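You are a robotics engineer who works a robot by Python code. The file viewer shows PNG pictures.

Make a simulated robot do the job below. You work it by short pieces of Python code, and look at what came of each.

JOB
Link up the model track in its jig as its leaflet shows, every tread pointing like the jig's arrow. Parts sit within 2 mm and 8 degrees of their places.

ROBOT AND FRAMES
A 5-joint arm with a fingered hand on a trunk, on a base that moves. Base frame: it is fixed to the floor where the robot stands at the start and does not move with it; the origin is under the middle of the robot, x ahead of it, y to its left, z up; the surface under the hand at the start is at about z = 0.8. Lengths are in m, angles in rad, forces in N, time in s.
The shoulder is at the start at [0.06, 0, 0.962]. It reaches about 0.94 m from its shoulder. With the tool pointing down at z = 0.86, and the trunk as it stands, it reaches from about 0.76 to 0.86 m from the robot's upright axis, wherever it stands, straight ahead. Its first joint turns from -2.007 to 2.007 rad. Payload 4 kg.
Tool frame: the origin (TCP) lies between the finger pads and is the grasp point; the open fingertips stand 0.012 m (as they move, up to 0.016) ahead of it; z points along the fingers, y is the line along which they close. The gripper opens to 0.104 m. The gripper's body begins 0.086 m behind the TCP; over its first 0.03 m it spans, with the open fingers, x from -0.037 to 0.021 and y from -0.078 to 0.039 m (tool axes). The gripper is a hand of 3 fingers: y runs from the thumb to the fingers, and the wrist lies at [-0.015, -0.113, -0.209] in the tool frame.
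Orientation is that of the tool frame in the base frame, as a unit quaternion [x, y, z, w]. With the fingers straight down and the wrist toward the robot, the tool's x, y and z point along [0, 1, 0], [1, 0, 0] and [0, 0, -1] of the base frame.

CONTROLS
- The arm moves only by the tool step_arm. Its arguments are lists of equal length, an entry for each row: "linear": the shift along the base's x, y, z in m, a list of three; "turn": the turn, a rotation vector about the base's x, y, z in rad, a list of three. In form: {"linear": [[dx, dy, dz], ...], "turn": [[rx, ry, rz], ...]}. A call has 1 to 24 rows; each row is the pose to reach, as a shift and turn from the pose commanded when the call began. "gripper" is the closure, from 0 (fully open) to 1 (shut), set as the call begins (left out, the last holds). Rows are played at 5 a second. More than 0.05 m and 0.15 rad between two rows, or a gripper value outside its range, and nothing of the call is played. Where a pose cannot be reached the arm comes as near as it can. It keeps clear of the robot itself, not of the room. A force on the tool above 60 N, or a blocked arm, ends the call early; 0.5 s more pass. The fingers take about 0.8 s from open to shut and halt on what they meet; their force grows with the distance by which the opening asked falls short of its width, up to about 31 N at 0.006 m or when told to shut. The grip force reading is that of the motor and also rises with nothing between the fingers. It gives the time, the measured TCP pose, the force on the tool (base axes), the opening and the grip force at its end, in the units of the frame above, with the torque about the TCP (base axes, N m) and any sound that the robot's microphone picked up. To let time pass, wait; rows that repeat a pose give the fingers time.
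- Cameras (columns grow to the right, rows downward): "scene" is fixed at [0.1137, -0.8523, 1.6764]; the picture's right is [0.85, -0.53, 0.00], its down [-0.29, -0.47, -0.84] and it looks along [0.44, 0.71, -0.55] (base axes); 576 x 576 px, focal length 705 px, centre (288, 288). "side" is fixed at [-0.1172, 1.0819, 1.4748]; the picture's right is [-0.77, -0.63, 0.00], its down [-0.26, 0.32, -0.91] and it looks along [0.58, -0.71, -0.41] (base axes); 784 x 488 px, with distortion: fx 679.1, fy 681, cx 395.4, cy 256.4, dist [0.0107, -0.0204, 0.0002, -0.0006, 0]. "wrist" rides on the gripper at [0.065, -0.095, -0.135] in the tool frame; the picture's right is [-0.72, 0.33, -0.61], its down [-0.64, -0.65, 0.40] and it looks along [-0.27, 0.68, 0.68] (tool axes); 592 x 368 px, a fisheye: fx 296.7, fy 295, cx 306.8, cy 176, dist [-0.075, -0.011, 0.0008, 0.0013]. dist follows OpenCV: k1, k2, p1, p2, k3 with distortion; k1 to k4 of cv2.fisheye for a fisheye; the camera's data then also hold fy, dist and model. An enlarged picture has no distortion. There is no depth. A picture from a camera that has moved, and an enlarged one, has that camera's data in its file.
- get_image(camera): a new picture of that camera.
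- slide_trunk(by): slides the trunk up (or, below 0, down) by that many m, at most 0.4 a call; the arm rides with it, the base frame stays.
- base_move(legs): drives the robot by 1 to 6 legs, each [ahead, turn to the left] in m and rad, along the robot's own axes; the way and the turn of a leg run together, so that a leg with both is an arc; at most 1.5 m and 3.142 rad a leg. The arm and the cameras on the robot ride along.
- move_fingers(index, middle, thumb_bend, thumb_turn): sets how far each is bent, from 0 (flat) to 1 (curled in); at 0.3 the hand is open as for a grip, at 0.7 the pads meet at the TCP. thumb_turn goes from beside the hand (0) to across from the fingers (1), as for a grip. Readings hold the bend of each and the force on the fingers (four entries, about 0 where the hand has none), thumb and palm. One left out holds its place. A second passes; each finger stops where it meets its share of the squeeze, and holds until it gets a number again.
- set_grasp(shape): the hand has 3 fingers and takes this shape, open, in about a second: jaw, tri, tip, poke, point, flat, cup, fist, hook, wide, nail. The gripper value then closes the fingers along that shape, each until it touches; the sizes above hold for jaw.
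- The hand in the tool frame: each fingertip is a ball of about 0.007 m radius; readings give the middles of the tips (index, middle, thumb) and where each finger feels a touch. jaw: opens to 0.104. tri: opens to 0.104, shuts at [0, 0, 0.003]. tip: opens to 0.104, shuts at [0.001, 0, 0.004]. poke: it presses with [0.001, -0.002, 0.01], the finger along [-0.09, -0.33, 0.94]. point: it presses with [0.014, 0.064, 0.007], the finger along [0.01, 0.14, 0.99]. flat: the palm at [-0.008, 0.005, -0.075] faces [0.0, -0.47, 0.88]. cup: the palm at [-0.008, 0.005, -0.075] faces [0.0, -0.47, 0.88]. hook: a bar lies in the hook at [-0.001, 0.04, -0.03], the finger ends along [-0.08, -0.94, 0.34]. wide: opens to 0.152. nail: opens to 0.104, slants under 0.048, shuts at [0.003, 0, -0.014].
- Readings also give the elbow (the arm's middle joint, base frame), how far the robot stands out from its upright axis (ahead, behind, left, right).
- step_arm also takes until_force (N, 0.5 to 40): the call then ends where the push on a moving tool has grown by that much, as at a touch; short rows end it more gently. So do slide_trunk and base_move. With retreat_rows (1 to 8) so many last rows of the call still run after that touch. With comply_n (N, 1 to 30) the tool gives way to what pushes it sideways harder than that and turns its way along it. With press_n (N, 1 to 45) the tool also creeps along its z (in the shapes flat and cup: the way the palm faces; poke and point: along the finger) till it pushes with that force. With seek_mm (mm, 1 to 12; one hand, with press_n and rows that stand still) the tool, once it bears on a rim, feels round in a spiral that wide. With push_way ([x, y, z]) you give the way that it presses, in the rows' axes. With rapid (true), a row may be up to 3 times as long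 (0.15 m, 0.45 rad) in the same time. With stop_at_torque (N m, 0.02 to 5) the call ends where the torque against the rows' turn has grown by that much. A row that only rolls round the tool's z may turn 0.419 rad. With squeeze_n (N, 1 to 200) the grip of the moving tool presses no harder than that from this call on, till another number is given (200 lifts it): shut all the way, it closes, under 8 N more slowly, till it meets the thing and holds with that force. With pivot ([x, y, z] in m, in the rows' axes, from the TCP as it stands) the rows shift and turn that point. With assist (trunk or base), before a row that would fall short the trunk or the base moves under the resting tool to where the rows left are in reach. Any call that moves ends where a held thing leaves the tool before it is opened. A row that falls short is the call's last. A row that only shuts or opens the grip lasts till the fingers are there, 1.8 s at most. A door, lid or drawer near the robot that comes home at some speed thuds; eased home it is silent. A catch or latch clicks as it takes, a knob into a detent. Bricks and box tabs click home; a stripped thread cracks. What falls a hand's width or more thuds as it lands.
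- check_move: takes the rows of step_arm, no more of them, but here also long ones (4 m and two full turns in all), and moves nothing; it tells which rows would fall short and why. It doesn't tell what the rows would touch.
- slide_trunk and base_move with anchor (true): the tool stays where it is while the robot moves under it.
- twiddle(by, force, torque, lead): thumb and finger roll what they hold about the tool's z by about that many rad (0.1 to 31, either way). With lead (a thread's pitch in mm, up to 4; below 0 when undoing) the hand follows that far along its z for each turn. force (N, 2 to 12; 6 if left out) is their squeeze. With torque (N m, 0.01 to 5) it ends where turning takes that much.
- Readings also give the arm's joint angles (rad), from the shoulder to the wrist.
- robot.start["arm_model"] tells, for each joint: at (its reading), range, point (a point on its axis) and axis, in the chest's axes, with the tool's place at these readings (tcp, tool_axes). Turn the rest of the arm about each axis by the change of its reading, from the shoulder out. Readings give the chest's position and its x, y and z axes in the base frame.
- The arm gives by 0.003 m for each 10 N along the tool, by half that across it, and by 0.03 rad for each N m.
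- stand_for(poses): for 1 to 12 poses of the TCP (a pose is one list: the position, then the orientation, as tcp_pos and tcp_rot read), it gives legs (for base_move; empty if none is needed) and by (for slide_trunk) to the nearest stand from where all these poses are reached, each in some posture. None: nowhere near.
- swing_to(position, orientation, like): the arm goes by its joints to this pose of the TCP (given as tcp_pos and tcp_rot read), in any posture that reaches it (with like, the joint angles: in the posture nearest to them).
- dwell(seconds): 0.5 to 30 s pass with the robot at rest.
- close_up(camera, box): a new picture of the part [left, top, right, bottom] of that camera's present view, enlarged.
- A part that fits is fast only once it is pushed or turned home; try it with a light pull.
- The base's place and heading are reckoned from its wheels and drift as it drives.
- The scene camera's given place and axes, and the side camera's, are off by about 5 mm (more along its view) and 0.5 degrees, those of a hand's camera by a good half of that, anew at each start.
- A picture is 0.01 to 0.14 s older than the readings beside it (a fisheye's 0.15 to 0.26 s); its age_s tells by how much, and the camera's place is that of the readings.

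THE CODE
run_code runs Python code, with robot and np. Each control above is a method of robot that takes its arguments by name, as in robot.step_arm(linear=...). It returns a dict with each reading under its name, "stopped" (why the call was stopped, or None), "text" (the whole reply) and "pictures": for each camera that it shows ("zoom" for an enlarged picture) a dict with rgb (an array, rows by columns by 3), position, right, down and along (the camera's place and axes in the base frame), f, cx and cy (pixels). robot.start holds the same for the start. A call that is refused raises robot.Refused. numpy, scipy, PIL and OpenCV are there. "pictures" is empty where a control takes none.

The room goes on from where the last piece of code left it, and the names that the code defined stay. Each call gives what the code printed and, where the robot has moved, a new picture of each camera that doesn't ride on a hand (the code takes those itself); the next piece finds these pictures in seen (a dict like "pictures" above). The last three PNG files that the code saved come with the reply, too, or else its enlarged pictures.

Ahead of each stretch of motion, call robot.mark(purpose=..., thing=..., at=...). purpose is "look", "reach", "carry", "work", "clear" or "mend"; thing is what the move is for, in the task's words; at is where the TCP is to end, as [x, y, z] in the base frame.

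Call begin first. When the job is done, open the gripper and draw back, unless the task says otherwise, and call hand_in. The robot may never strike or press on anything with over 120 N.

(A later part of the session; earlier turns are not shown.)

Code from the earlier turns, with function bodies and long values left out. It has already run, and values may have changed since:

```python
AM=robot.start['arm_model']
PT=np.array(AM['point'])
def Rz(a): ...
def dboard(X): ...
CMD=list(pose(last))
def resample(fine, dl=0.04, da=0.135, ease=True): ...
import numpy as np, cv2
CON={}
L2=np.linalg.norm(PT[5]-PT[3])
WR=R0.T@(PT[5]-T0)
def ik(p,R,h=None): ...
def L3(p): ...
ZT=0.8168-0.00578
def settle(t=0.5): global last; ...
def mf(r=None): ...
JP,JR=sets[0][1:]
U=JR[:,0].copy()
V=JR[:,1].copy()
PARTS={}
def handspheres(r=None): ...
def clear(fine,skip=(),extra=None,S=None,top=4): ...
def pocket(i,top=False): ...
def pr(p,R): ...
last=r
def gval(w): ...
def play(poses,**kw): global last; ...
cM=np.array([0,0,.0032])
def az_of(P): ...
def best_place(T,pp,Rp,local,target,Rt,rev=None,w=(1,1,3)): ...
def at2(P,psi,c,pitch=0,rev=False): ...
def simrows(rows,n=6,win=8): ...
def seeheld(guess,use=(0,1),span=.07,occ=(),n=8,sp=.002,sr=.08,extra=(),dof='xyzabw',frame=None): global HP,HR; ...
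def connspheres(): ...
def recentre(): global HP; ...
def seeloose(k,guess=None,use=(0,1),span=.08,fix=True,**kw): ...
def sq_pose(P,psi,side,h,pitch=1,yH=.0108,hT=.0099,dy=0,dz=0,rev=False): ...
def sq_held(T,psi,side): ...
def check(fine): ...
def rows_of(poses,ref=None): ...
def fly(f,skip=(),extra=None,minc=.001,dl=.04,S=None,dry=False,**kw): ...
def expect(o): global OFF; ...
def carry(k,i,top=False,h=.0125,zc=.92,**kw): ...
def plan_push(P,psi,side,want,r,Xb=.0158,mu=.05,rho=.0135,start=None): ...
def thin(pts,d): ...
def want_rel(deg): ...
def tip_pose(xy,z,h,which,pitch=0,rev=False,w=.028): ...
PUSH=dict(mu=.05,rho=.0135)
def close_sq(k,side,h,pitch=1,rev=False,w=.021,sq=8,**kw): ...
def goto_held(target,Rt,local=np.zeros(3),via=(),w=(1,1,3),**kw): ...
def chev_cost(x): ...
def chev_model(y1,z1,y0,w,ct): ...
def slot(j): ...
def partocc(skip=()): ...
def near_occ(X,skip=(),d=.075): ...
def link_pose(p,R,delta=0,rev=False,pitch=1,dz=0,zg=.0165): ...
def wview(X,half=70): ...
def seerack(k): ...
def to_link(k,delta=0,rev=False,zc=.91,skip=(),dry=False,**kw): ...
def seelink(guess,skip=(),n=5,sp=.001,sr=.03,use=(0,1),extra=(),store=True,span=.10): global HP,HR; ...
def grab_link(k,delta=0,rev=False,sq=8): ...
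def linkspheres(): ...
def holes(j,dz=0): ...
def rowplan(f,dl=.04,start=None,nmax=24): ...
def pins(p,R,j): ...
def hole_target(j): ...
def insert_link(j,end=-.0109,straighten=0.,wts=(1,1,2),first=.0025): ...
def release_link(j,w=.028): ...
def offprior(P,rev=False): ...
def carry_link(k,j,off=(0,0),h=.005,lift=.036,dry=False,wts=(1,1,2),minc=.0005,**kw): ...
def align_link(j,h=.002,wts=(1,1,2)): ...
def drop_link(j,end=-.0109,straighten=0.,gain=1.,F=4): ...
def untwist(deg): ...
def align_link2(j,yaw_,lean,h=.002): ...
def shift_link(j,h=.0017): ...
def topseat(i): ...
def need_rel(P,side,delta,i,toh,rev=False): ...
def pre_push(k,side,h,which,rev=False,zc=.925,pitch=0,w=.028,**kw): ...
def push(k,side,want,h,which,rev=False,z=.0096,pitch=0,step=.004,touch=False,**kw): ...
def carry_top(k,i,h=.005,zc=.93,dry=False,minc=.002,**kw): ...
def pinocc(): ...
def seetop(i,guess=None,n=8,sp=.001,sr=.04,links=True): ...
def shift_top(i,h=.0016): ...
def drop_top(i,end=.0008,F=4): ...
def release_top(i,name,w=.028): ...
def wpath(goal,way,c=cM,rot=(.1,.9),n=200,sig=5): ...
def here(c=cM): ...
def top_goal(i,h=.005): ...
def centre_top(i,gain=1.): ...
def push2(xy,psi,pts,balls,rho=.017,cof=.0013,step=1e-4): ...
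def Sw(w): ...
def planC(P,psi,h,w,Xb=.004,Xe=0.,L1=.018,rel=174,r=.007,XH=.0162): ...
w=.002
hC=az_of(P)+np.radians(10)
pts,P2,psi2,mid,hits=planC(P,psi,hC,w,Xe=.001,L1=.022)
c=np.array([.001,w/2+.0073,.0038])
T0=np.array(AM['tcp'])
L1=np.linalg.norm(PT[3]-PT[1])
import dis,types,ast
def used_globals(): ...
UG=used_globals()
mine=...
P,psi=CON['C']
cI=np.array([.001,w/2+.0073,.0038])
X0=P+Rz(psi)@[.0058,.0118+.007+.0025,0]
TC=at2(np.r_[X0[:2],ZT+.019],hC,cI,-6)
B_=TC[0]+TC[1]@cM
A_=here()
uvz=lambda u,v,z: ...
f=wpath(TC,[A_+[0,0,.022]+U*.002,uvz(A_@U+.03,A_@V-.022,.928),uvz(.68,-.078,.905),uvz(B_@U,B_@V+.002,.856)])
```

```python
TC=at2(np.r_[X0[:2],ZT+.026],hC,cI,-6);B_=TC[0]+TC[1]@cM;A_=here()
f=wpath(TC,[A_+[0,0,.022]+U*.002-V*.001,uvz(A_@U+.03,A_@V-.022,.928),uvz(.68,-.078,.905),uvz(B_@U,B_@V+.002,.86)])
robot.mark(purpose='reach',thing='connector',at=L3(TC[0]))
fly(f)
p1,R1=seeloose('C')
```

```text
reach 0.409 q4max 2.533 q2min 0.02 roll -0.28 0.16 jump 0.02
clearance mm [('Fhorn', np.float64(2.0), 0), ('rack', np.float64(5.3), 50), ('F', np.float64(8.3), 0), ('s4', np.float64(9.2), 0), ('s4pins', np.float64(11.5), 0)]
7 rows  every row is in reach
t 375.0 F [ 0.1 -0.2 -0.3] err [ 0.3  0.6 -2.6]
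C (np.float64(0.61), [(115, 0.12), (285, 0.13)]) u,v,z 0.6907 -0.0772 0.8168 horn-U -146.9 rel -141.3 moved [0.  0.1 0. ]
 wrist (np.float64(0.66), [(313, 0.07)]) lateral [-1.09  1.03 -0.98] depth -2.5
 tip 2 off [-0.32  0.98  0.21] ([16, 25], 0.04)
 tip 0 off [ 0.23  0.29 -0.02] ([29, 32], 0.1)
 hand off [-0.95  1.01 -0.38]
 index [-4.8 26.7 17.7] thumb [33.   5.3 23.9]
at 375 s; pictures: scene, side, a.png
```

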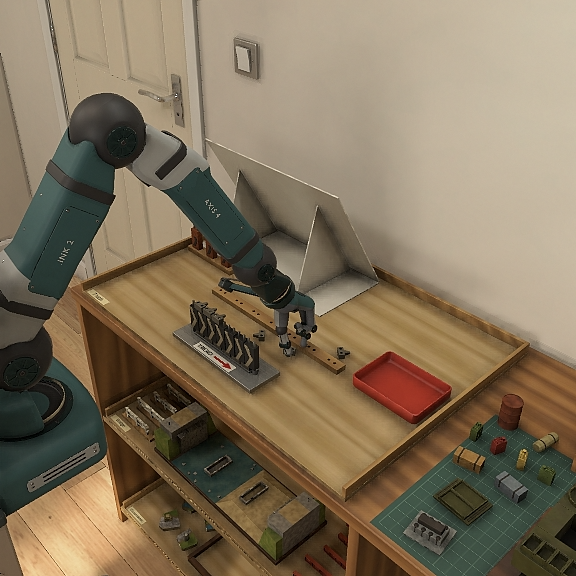

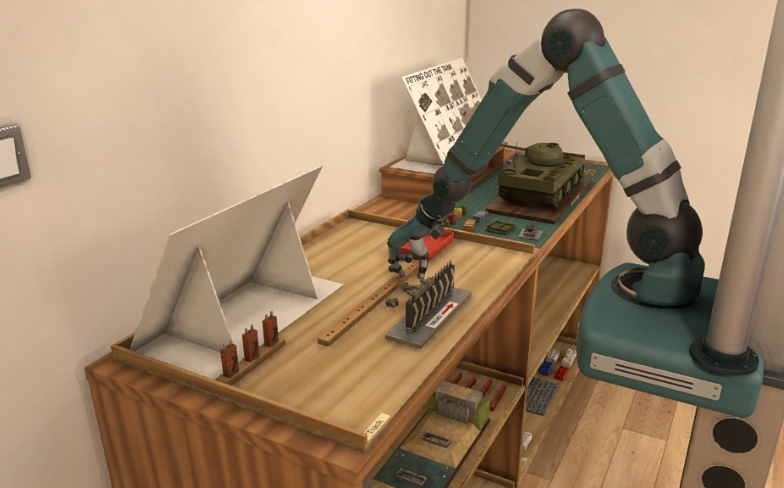

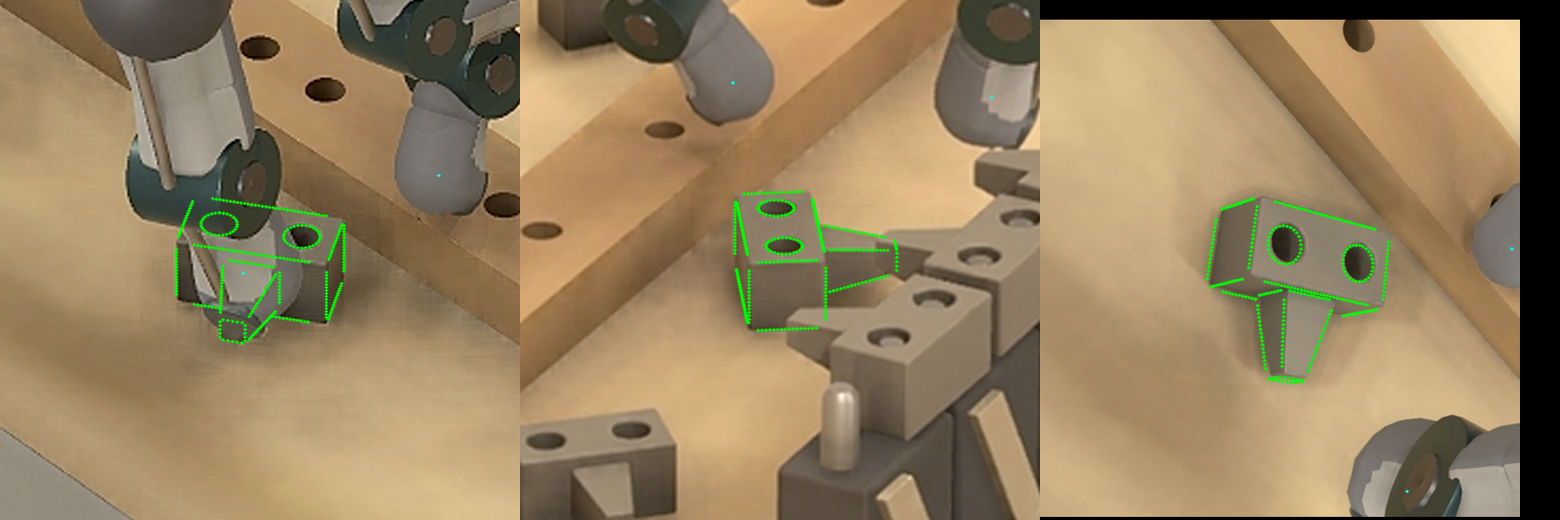

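```python
P,psi=CON['C'];pts,P2,psi2,mid,hits=planC(P,psi,hC,w,Xb=.0047,Xe=.0006,L1=.0225)
print('end u,v',(P2@U).round(4),(P2@V).round(4),hits,np.degrees(mid[1]-psi))
X0=(P+Rz(psi)@[.0058,.0118+.007+.0024,0])[:2]
st=list(thin([X0]+pts[1:mid[2]],.004))
rows=[at2(np.r_[X0,ZT+z],hC,cI,-6) for z in (.0245,.0205,.013,.0102)]+[at2(np.r_[x,ZT+.0096],hC,cI,-6) for x in st]
print(len(rows));cl=clear(simrows(rows),skip=['C'],S=Sw(w));assert cl>.0012
robot.mark(purpose='work',thing='connector',at=L3(rows[-1][0]))
play(rows,gripper=gval(w));settle();print('F',mf().round(1),last['fingertips'],last['grip_width'])
p1,R1=seeloose('C',guess=(np.r_[mid[0],P[2]],mid[1]),n=14,sp=.0015,sr=.15)
```

```text
end u,v 0.6805 -0.0455 {(0, 4), (0, 6)} -0.31898921918853934
10
clearance mm [('rack', np.float64(2.7), 30), ('plate', np.float64(30.1), 68), ('s5pins', np.float64(33.8), 34), ('s4pins', np.float64(34.8), 48)]
F [-0.6 -0.3  0. ] [[0.0007, 0.0039, 0.0044], [-0.0088, -0.0034, -0.0557], [-0.001, -0.0062, 0.0026]] 0.0001
C (np.float64(0.56), [(90, 0.06), (213, 0.14)]) u,v,z 0.6802 -0.058 0.8168 horn-U -149.8 rel -146.3 moved [-14.1  16.9   0. ]
 wrist (np.float64(0.67), [(304, 0.07)]) lateral [1.06 1.05 0.23] depth -2.75
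 tip 2 off [-0.1   0.63 -0.19] ([19, 21], 0.07)
 tip 0 off [-0.33 -0.88  0.53] ([7, 9], 0.05)
 hand off [0.67 1.09 0.49]
 index [ 3.9 19.   4.2] thumb [13.4 16.1  7.3]
at 383 s; pictures: scene, side, a.png
```

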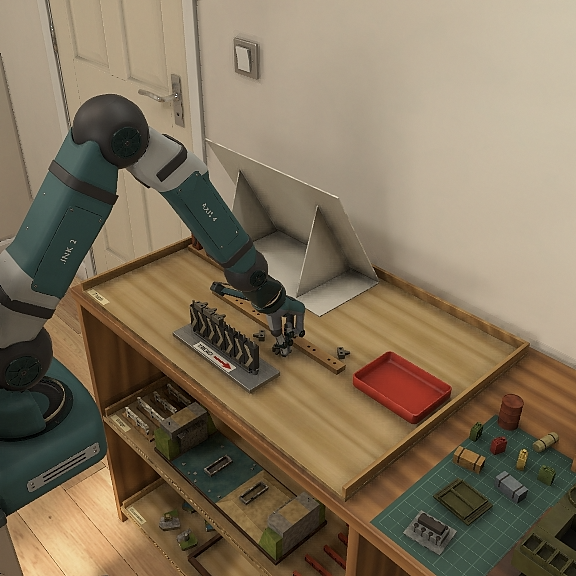

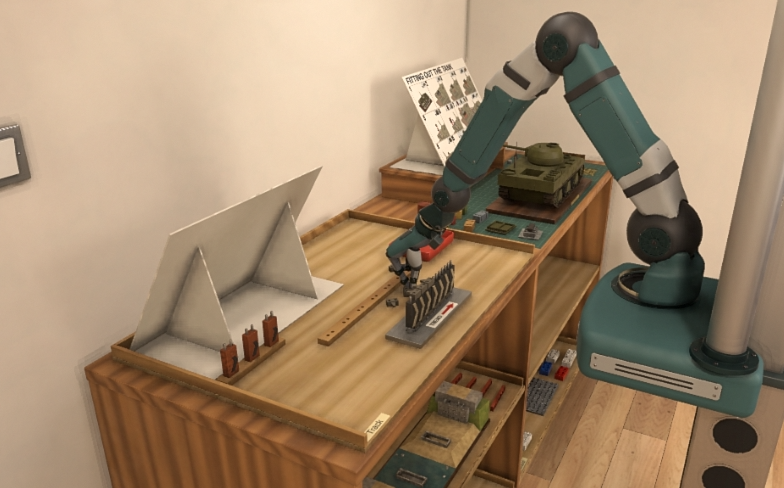

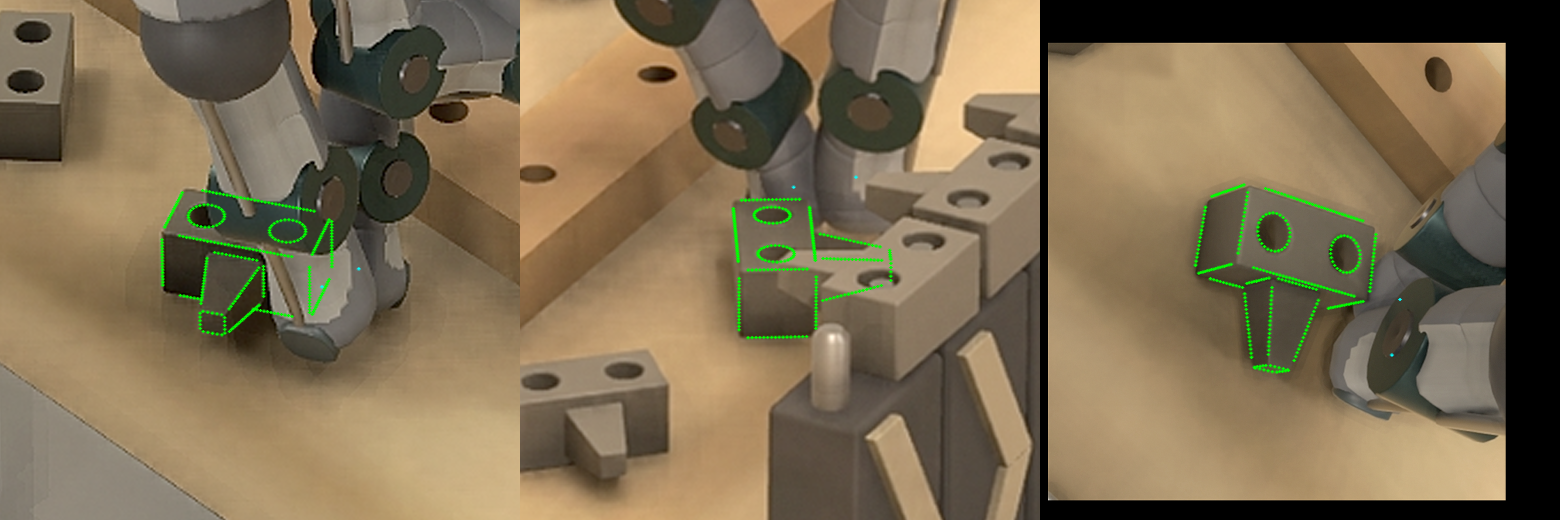

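```python
P,psi=CON['C'];cI=np.array(last['fingertips'][0]);t0=CMD[0]+CMD[1]@cI
pts,P2,psi2=plan_push(P,psi,1,want_rel(173.5),.007,Xb=.016,**PUSH);print((P2@U).round(4),(P2@V).round(4))
via=[(P+Rz(psi)@[a,b,0])[:2] for a,b in ((.0078,.020),(.0115,.0182),(.0143,.0152))]
st=via+list(thin([via[-1]]+pts,.004))
rows=[at2(np.r_[x,ZT+.0096],hC-np.radians(6)*min(1,j/4),cI,-7) for j,x in enumerate(st)]
print(len(rows));cl=clear(simrows(rows),skip=['C']);assert cl>.004
robot.mark(purpose='work',thing='connector',at=L3(rows[-1][0]))
play(rows);settle();print('t',last['clock'],'F',mf().round(1),last['fingertips'],last['grasp_force'])
p1,R1=seeloose('C',guess=(P2,psi2),n=14,sp=.0015,sr=.15)
```

```text
0.6806 -0.0433
11
clearance mm [('rack', np.float64(9.0), 0), ('plate', np.float64(15.0), 74), ('s6', np.float64(16.7), 74), ('s5', np.float64(18.2), 74)]
t 387.1 F [-0.2 -0.2  0. ] [[0.0007, 0.0039, 0.0044], [-0.0088, -0.0034, -0.0557], [-0.001, -0.0062, 0.0026]] 7.7
C (np.float64(0.73), [(48, 0.07), (244, 0.07)]) u,v,z 0.6792 -0.0419 0.8168 horn-U 173.7 rel 175.4 moved [-4.1 15.5  0. ]
 wrist (np.float64(0.71), [(192, 0.08)]) lateral [-0.65 -0.01 -0.4 ] depth -2.71
 tip 2 off [-0.82 -0.01  0.69] ([18, 5], 0.05)
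 tip 0 off [2.1  0.96 0.26] ([11, 6], 0.02)
 hand off [-1.46  0.54  0.93]
 index [16.3  9.7  4.8] thumb [25.9 12.1  7.8]
at 392 s; pictures: scene, side, a.png
```

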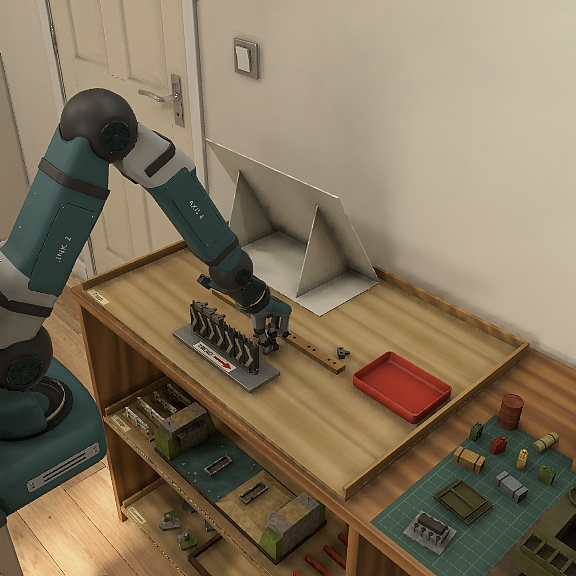

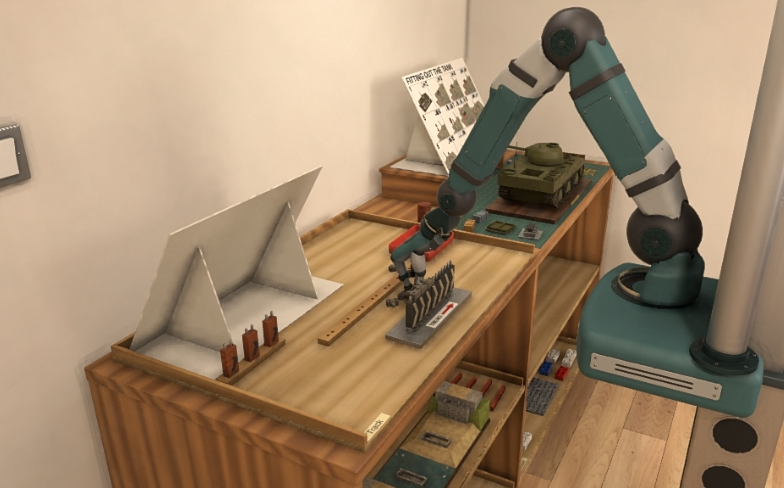

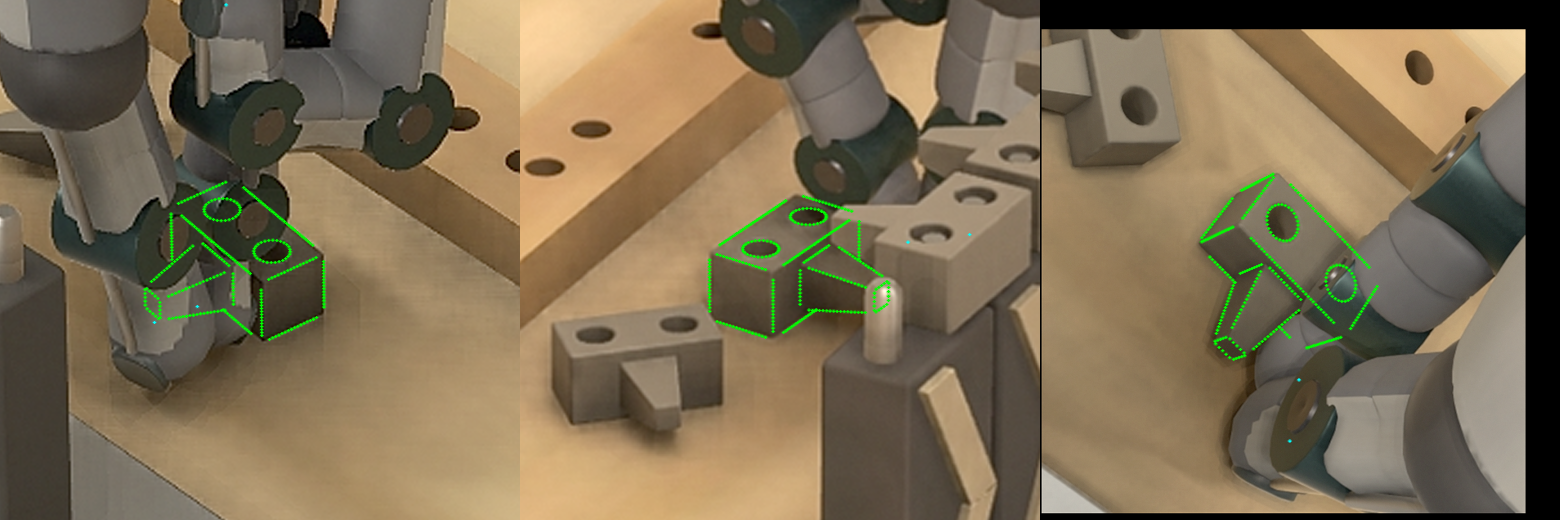

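```python
P,psi=CON['C'];m,y_,d=topseat(4);print('seat4',((m-pocket(4,True))@JR*1000).round(2),y_,d)
for de in (-3,-5,-7,-9):
  for rot_ in (0,-2.5):
    T=sq_pose(P,psi,-1,psi+np.pi+np.radians(de),yH=.0106,hT=.0097);Gp,e,x=best_place(T,P,Rz(psi+np.radians(rot_)),np.zeros(3),pocket(4,True),JR)
    print(de,rot_,e,x,np.round(pr(*T),2))
hG=psi+np.pi+np.radians(-6);T=sq_pose(P,psi,-1,hG,yH=.0106,hT=.0097);clear([T],S=Sw(.021),top=6)
Gp,e,x=best_place(T,P,Rz(psi),np.zeros(3),pocket(4,True),JR);clear([Gp],S=Sw(.008),skip=['C'],top=6);clear([Gp],S=Sw(.024),skip=['C'],top=6);check([Gp]*8)
```

```text
seat4 [-0.01  0.06 -5.57] 1.057628634393222 0.013291689495203388
-3 0 [-0.9 -0.  -0.4] [ 3.81 -2.97] [2.47 0.14]
-3 -2.5 [-0.9  0.1 -2.9] [ 3.81 -2.97] [2.47 0.14]
-5 0 [-0.9 -0.1  0.1] [ 3.81 -2.94] [2.47 0.18]
-5 -2.5 [ 0.5  0.  -0.9] [ 3.81 -2.97] [2.47 0.18]
-7 0 [-1.3 -0.1  0.1] [ 3.82 -2.89] [2.47 0.22]
-7 -2.5 [ 0.8  0.1 -0.1] [ 3.82 -2.94] [2.47 0.22]
-9 0 [-1.7 -0.2  0.2] [ 3.82 -2.84] [2.46 0.26]
-9 -2.5 [ 0.4  0.  -0. ] [ 3.82 -2.89] [2.46 0.26]
clearance mm [('Chorn', np.float64(1.1), 0), ('rack', np.float64(3.7), 0), ('C', np.float64(4.7), 0), ('B', np.float64(13.2), 0), ('plate', np.float64(18.7), 0), ('s5', np.float64(21.6), 0)]
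clearance mm [('s5pins', np.float64(1.8), 0), ('s5', np.float64(3.0), 0), ('s4', np.float64(7.6), 0), ('s4pins', np.float64(8.9), 0), ('s6', np.float64(13.2), 0), ('s6pins', np.float64(15.1), 0)]
clearance mm [('s5', np.float64(7.8), 0), ('s5pins', np.float64(9.8), 0), ('s4', np.float64(10.6), 0), ('s4pins', np.float64(13.7), 0), ('s6', np.float64(15.2), 0), ('s6pins', np.float64(18.6), 0)]
reach 0.523 q4max 1.662 q2min 0.63 roll -2.91 -2.91 jump 0.0
at 392 s; pictures: none, as the robot has not moved
```

```python
hG=psi+np.pi+np.radians(-7);T=sq_pose(P,psi,-1,hG,yH=.0107,hT=.0097);A_=here();B_=T[0]+T[1]@cM;Rp=Rz(psi)
Th=(T[0]+[0,0,.015],T[1])
f=wpath(Th,[A_+Rp@[.0005,.002,0]+[0,0,.009],A_+(B_-A_)*[.35,.35,0]+[0,0,.016]],sig=3)
robot.mark(purpose='reach',thing='connector',at=L3(T[0]))
rows=resample(f,.009,.14);print(len(rows));clear(simrows(rows)[3:],top=4)
play(rows)
rows=[(T[0]+[0,0,z],T[1]) for z in (.0148,.013,.0045)]
play(rows,gripper=gval(.021));settle();print('t',last['clock'],'F',mf().round(1),last['fingertips'],last['grip_width'])
p1,R1=seeloose('C')
```

```text
6
clearance mm [('Chorn', np.float64(-0.1), 0), ('C', np.float64(1.8), 0), ('plate', np.float64(14.1), 0), ('B', np.float64(14.6), 40)]
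t 397.1 F [-0.2 -0.1  0.2] [[0.0003, 0.017, 0.0047], [-0.0092, -0.0044, -0.0466], [0.0003, -0.0179, 0.0027]] 0.0204
C (np.float64(0.81), [(320, 0.06), (146, 0.05)]) u,v,z 0.6792 -0.042 0.8168 horn-U 173.9 rel 175.5 moved [ 0.1 -0.1  0. ]
 wrist (np.float64(0.78), [(78, 0.05)]) lateral [ 1.42 -1.68  1.61] depth -0.03
 tip 2 off [-0.45 -1.23 -0.04] ([15, 25], 0.06)
 tip 0 off [ 0.9  -2.41  0.12] ([34, 30], 0.05)
 hand off [ 1.28 -1.88  0.77]
 index [-18.1  -5.8   8.1] thumb [16.6 -9.9  9.4]
at 397 s; pictures: scene, side, a.png
```

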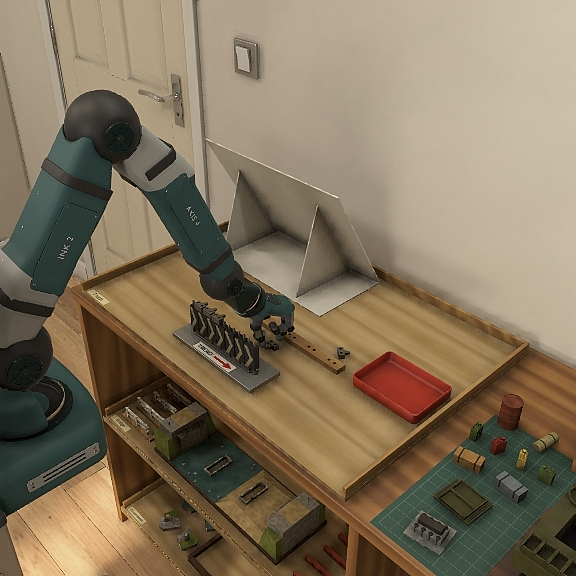

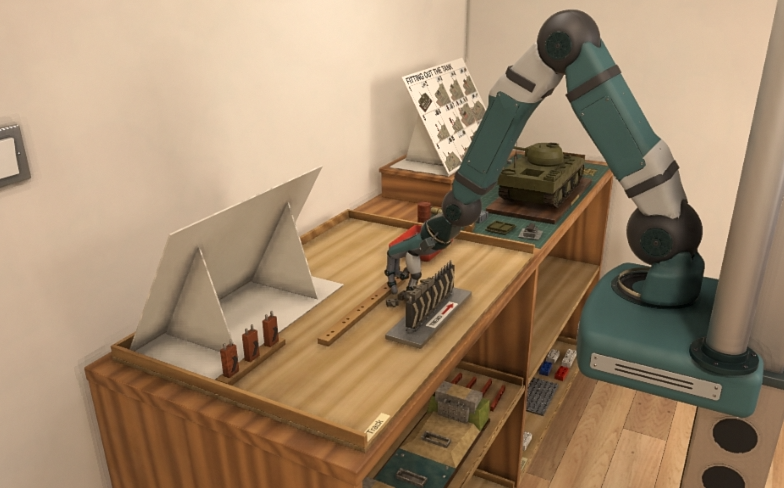

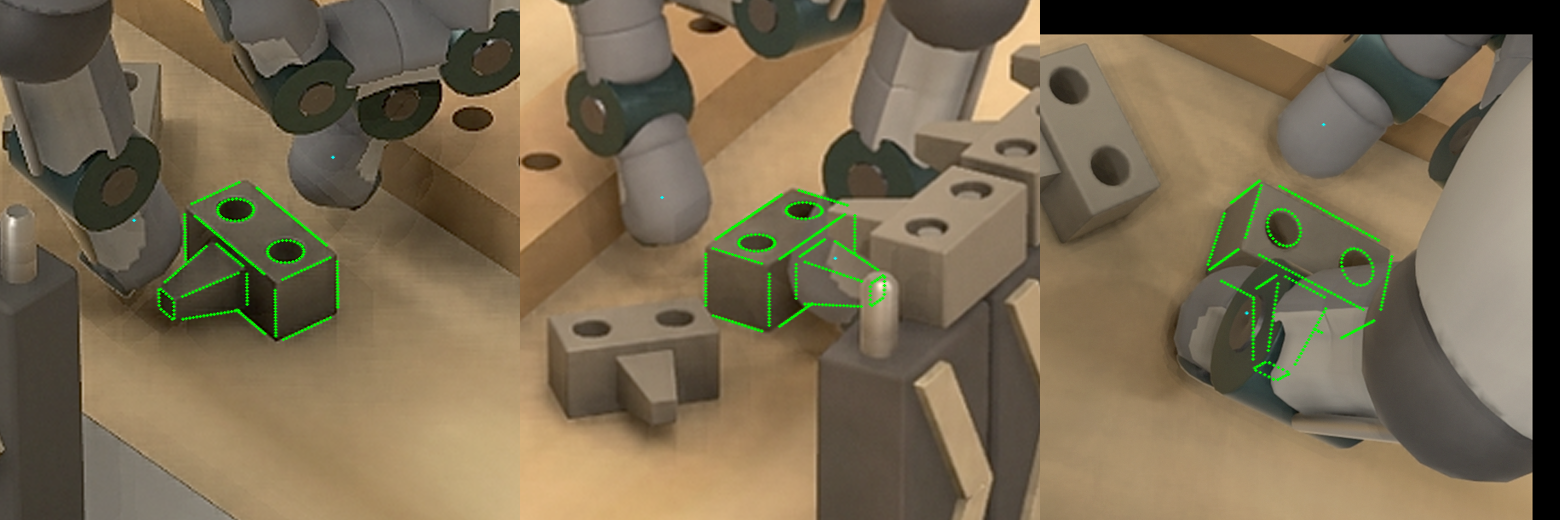

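```python
P,psi=CON['C'];hG=psi+np.pi+np.radians(-7)
g=close_sq('C',-1,hG,w=None,yH=.0107,hT=.0097)
p1,R1=seeheld(g,occ=near_occ(g[0],['C'],d=.2))
```

```text
F [-1.3 -0.4  3.5]
t 399.9 F [-1.  -0.   2.4] grip 7.6 0.009 [0.0006, 0.0098, 0.0043] [-0.0003, -0.0125, 0.0034] [[0.0003, 0.0063, 0.0026], None, [-0.0016, -0.0084, 0.0049]]
held (np.float64(0.67), [(294, 0.1), (82, 0.04)]) jig [ 85.68 -45.64  -5.99] ypr [175.1  -1.3  -0.3] 
 index [-10.6  -8.6   3.2] thumb [ 11.6 -10.8   3.1]
at 400 s; pictures: scene, side, a.png
```

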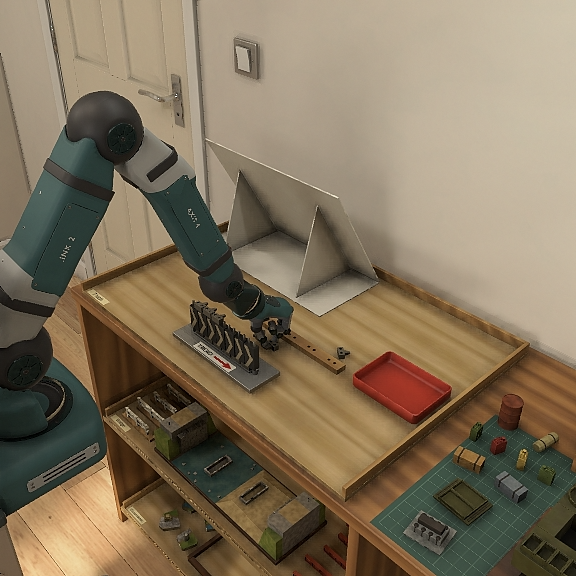

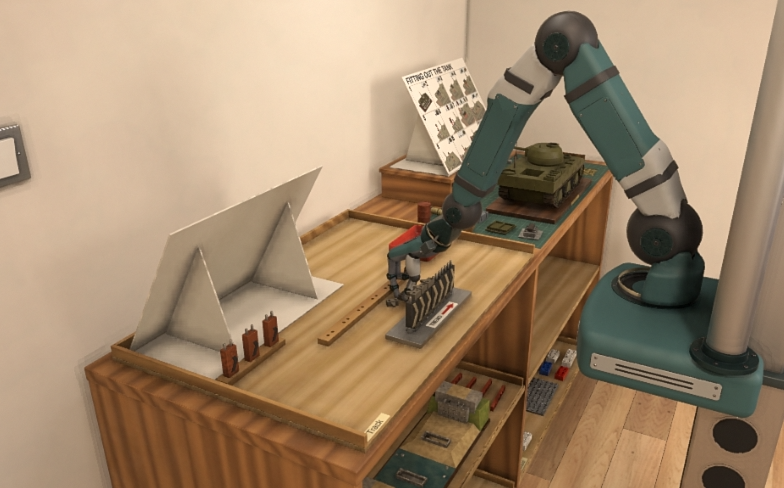

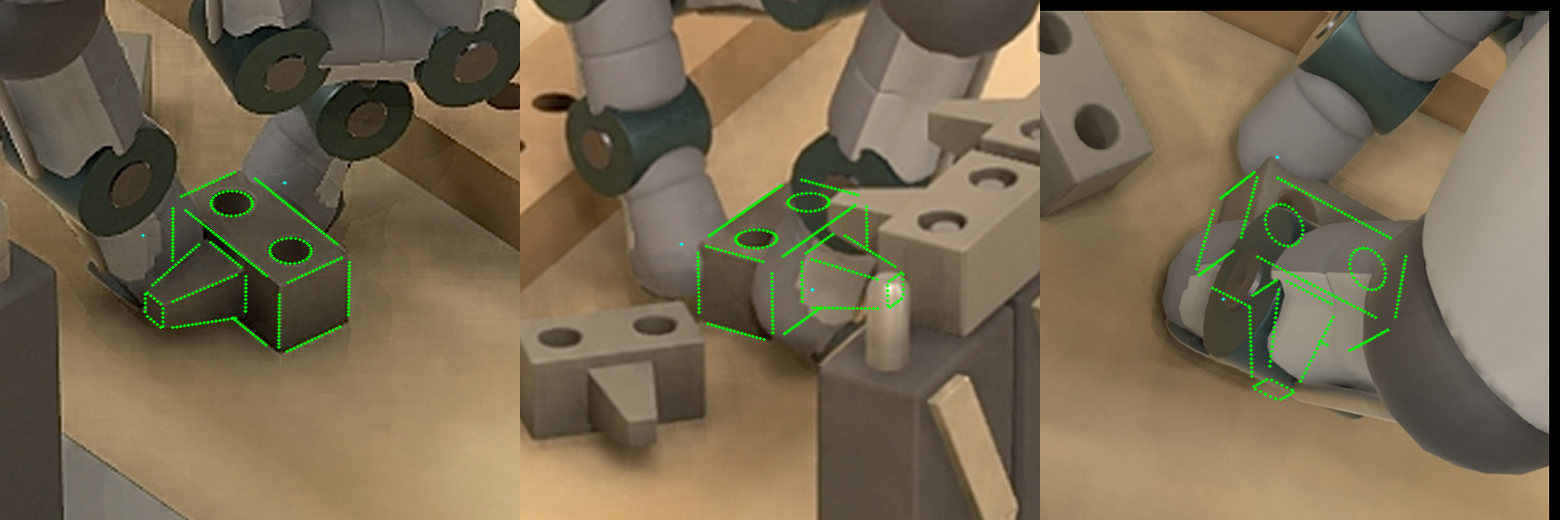

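```python
recentre();PARTS.pop('C');CON.pop('C')
Gt=top_goal(4,.005);A_=CMD[0]+CMD[1]@HP;B_=Gt[0]+Gt[1]@HP;print(A_@U,A_@V,B_@U,B_@V,B_[2])
for rot in ((.22,.88),(.3,.88),(.15,.88)):
  f=wpath(Gt,[A_+[0,0,.03],uvz(A_@U-.012,A_@V+.004,.90),uvz(.63,-.026,.938),uvz(B_@U+.002,B_@V-.001,.93)],c=HP,rot=rot)
  fly(f,extra=connspheres(),dry=True)
print(np.round([[ (p+R@HP)@U,(p+R@HP)@V,(p+R@HP)[2],*pr(p,R)] for p,R in rowplan(f)[0]],3))
```

```text
rest error [-2.3 -0.2  0.2] [ 3.84 -2.87]
0.6788493324993962 -0.04381766512510536 0.5924770211382783 -0.010117675068960826 0.9080969034042249
reach 0.538 q4max 2.263 q2min 0.31 roll -2.87 0.21 jump 0.14
clearance mm [('s4pins', np.float64(4.6), 146), ('s5pins', np.float64(4.9), 146), ('F', np.float64(5.7), 146), ('rack', np.float64(6.5), 0), ('B', np.float64(11.8), 4)]
23 rows rapid every row is in reach
reach 0.536 q4max 2.27 q2min 0.27 roll -2.87 0.21 jump 0.16
clearance mm [('s4pins', np.float64(4.6), 146), ('s5pins', np.float64(4.9), 146), ('F', np.float64(5.7), 146), ('rack', np.float64(6.5), 0), ('B', np.float64(11.8), 4)]
23 rows rapid every row is in reach
reach 0.54 q4max 2.26 q2min 0.34 roll -2.87 0.21 jump 0.13
clearance mm [('s4pins', np.float64(4.6), 140), ('s5pins', np.float64(4.9), 140), ('F', np.float64(5.7), 140), ('rack', np.float64(6.5), 0), ('B', np.float64(11.8), 4)]
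22 rows rapid every row is in reach
[[ 0.679 -0.044  0.835  2.467  0.212]
 [ 0.677 -0.043  0.862  2.513  0.108]
 [ 0.675 -0.043  0.872  2.581 -0.046]
 [ 0.674 -0.042  0.88   2.649 -0.199]
 [ 0.672 -0.041  0.886  2.717 -0.351]
 [ 0.67  -0.041  0.891  2.785 -0.504]
 [ 0.668 -0.04   0.896  2.853 -0.657]
 [ 0.666 -0.04   0.901  2.921 -0.811]
 [ 0.664 -0.039  0.905  2.989 -0.965]
 [ 0.662 -0.038  0.91   3.058 -1.119]
 [ 0.659 -0.037  0.914  3.127 -1.275]
 [ 0.656 -0.036  0.919  3.197 -1.432]
 [ 0.652 -0.035  0.923  3.267 -1.59 ]
 [ 0.648 -0.033  0.928  3.338 -1.75 ]
 [ 0.644 -0.031  0.931  3.409 -1.911]
 [ 0.64  -0.03   0.934  3.482 -2.074]
 [ 0.635 -0.028  0.937  3.555 -2.238]
 [ 0.629 -0.026  0.938  3.628 -2.403]
 [ 0.622 -0.023  0.937  3.701 -2.568]
 [ 0.611 -0.018  0.936  3.774 -2.731]
 [ 0.594 -0.011  0.928  3.837 -2.874]
 [ 0.592 -0.01   0.908  3.837 -2.874]]
at 400 s; pictures: scene, side
```

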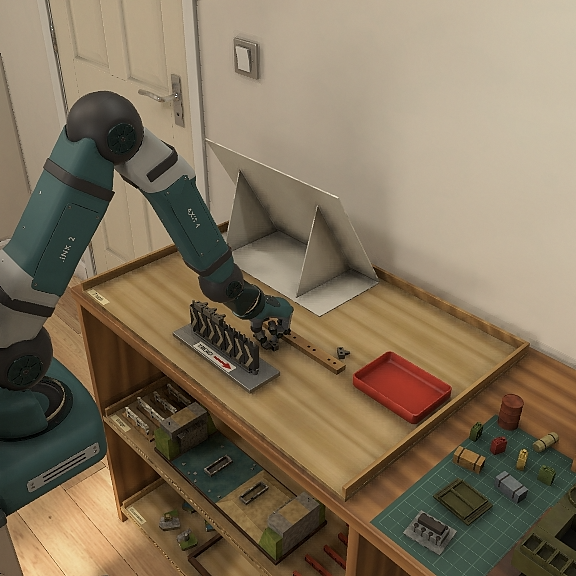

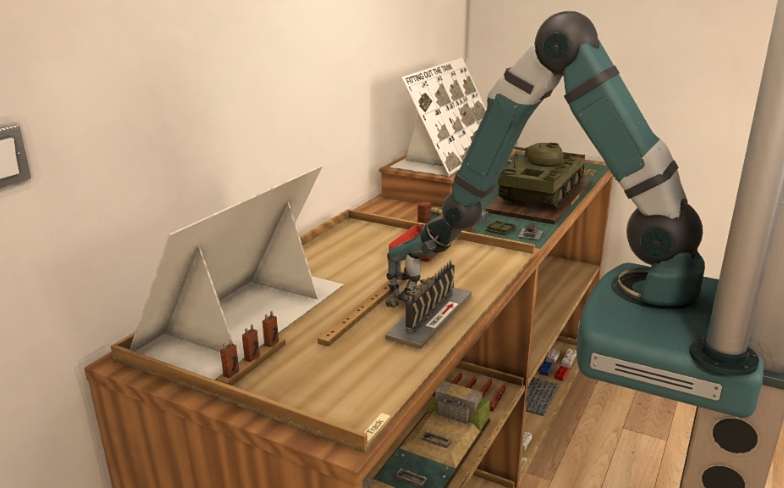

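```python
Gt=(Gt[0]+[0,0,.001],Gt[1])
f=wpath(Gt,[A_+[0,0,.03],uvz(A_@U-.012,A_@V+.004,.90),uvz(.63,-.026,.938),uvz(B_@U+.002,B_@V-.001,.93)],c=HP,rot=(.22,.85))
Sx=handspheres();db=min((dboard(p+Sx[:,:3]@R.T)-Sx[:,3]).min() for p,R in f[::3]);print('board',db);assert db>.025
robot.mark(purpose='carry',thing='connector',at=L3(Gt[0]))
fly(f,extra=connspheres());print(last['grasp_force'],last['fingertips'])
e=seetop(4,n=10,sp=.002,sr=.06)
```

```text
board 0.0918270877375261
reach 0.544 q4max 2.263 q2min 0.31 roll -2.87 0.21 jump 0.15
clearance mm [('s4pins', np.float64(5.6), 146), ('s5pins', np.float64(5.9), 146), ('rack', np.float64(6.5), 0), ('F', np.float64(6.5), 146), ('B', np.float64(11.8), 4)]
23 rows rapid every row is in reach
t 405.4 F [ 0.5 -0.1 -0.1] err [-0.8  1.8 -0.5]
7.8 [[0.0006, 0.0098, 0.0043], [-0.0086, -0.0025, -0.0579], [-0.0003, -0.0125, 0.0034]]
held (np.float64(0.63), [(59, 0.1), (254, 0.11)]) jig [ -2.33 -12.94  86.8 ] ypr [-1.6 -0.1 -3.5] 
 index [-8.6 -9.8  2.3] thumb [ 13.7 -11.    2.3]
  s4 0.59 [-0.09  0.3   0.14] [-0.3  0.1 -0.1]
  s5 0.65 [-0.01  0.12  0.22] [-0.5  0.  -0.6]
bottom off [-2.32  0.24 17.91] pin line yaw 0.7 pin gap 12.7 [-0.0003, -0.0125, 0.0034]
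at 405 s; pictures: scene, side, a.png
```

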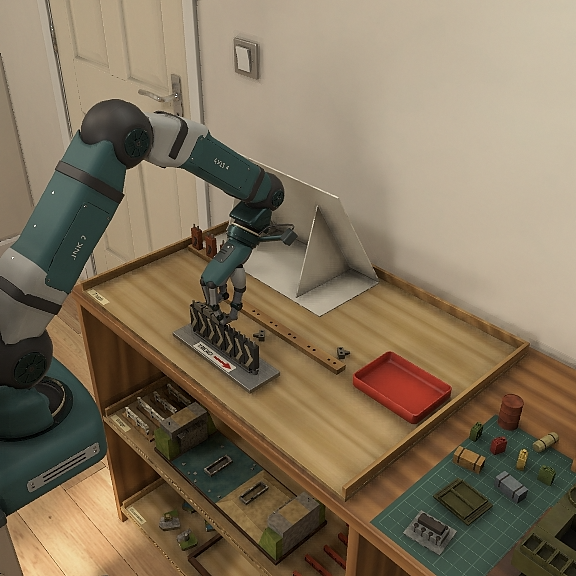

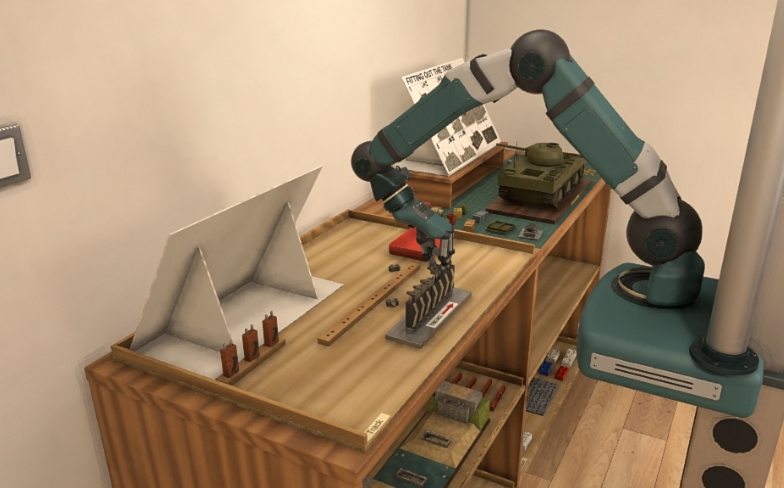

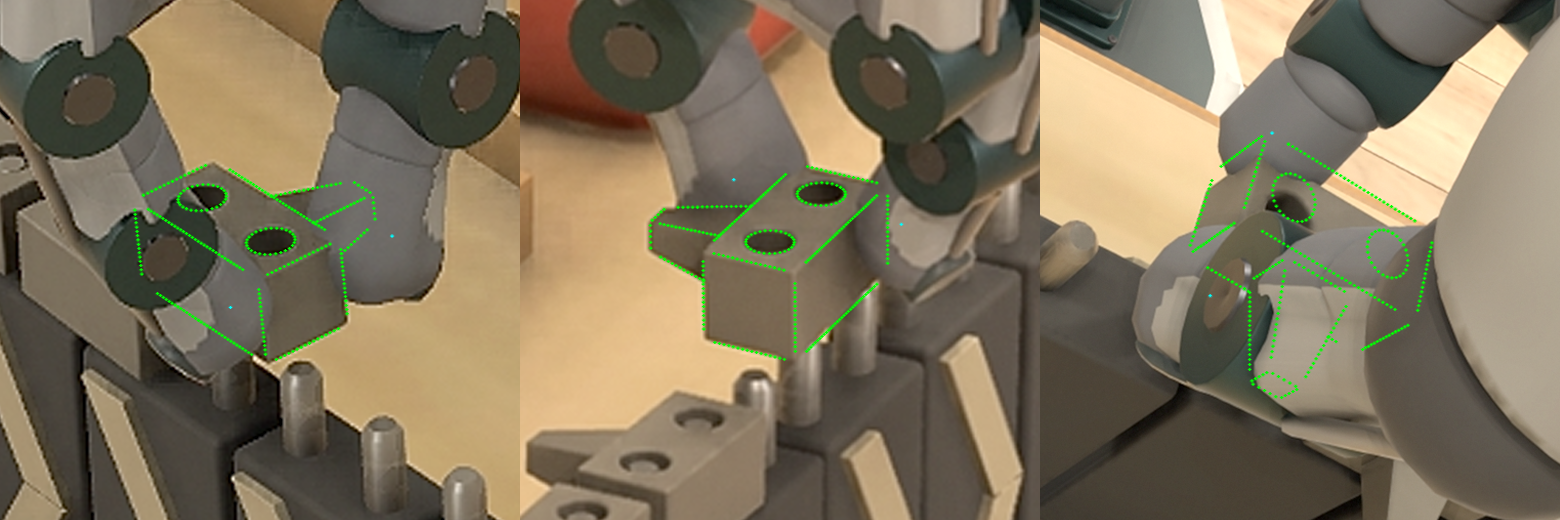

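```python
e=shift_top(4,h=.0016)
```

```text
held (np.float64(0.64), [(63, 0.09), (264, 0.09)]) jig [  0.64 -12.73  82.74] ypr [-1.9  0.  -3.4] 
 index [ -9.2 -10.3   1.8] thumb [ 13.1 -11.4   1.7]
bottom off [ 0.63  0.47 13.86] pin line yaw 0.7 pin gap 12.7 [-0.0003, -0.0125, 0.0034]
at 406 s; pictures: scene, side, a.png
```

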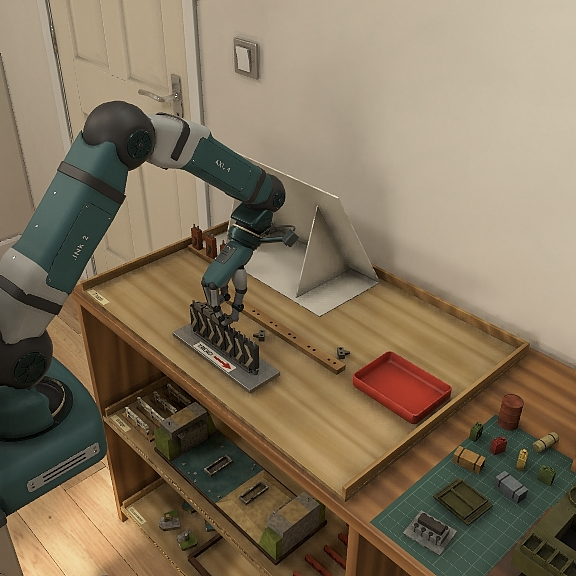

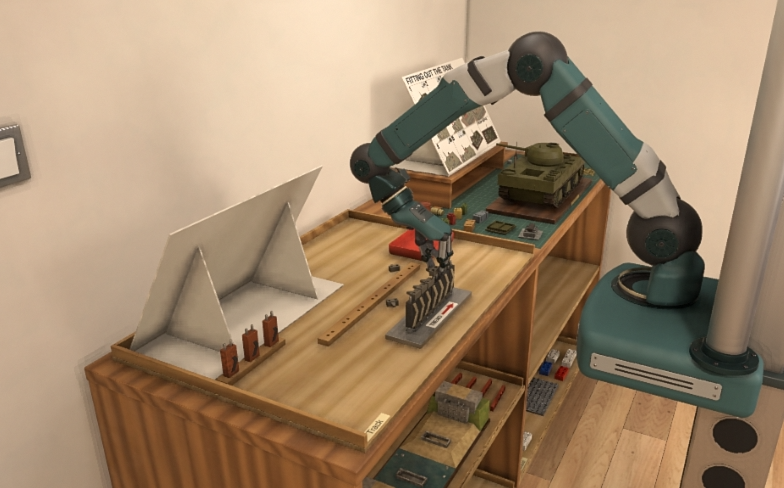

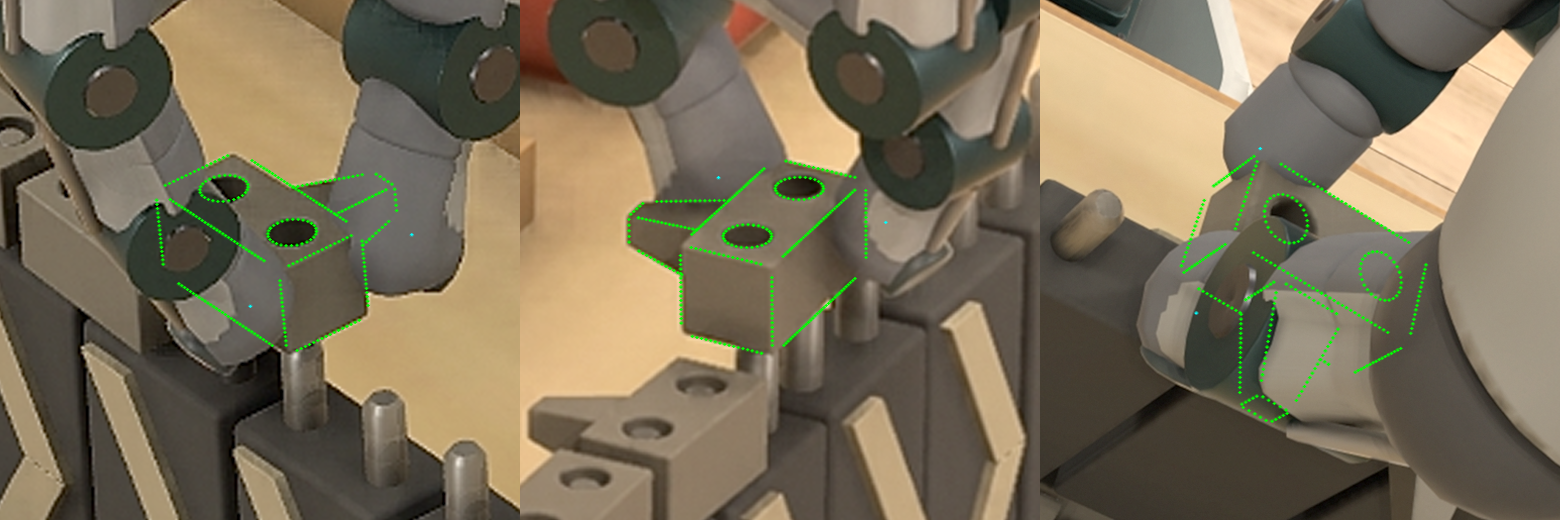

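```python
e=drop_top(4)
```

```text
t 408.5 F [-0.  -0.   0.1] 8.0 [0.0006, 0.0098, 0.0043] [-0.0003, -0.0125, 0.0034]
held (np.float64(0.66), [(59, 0.11), (214, 0.09)]) jig [ -0.89 -13.66  69.73] ypr [-2.1 -0.2 -1.1] 
 index [-8.3 -9.7  2.2] thumb [ 14.  -10.8   2.1]
  s4 0.61 [-0.28  0.2   0.32] [-0.5 -0.2 -0.1]
  s5 0.63 [-0.42 -0.02  0.38] [-0.4 -0.8 -0.1]
bottom off [-0.24  0.03  0.63] pin line yaw -1.7 pin gap 13.05 [-0.0003, -0.0125, 0.0034]
at 409 s; pictures: scene, side, a.png
```

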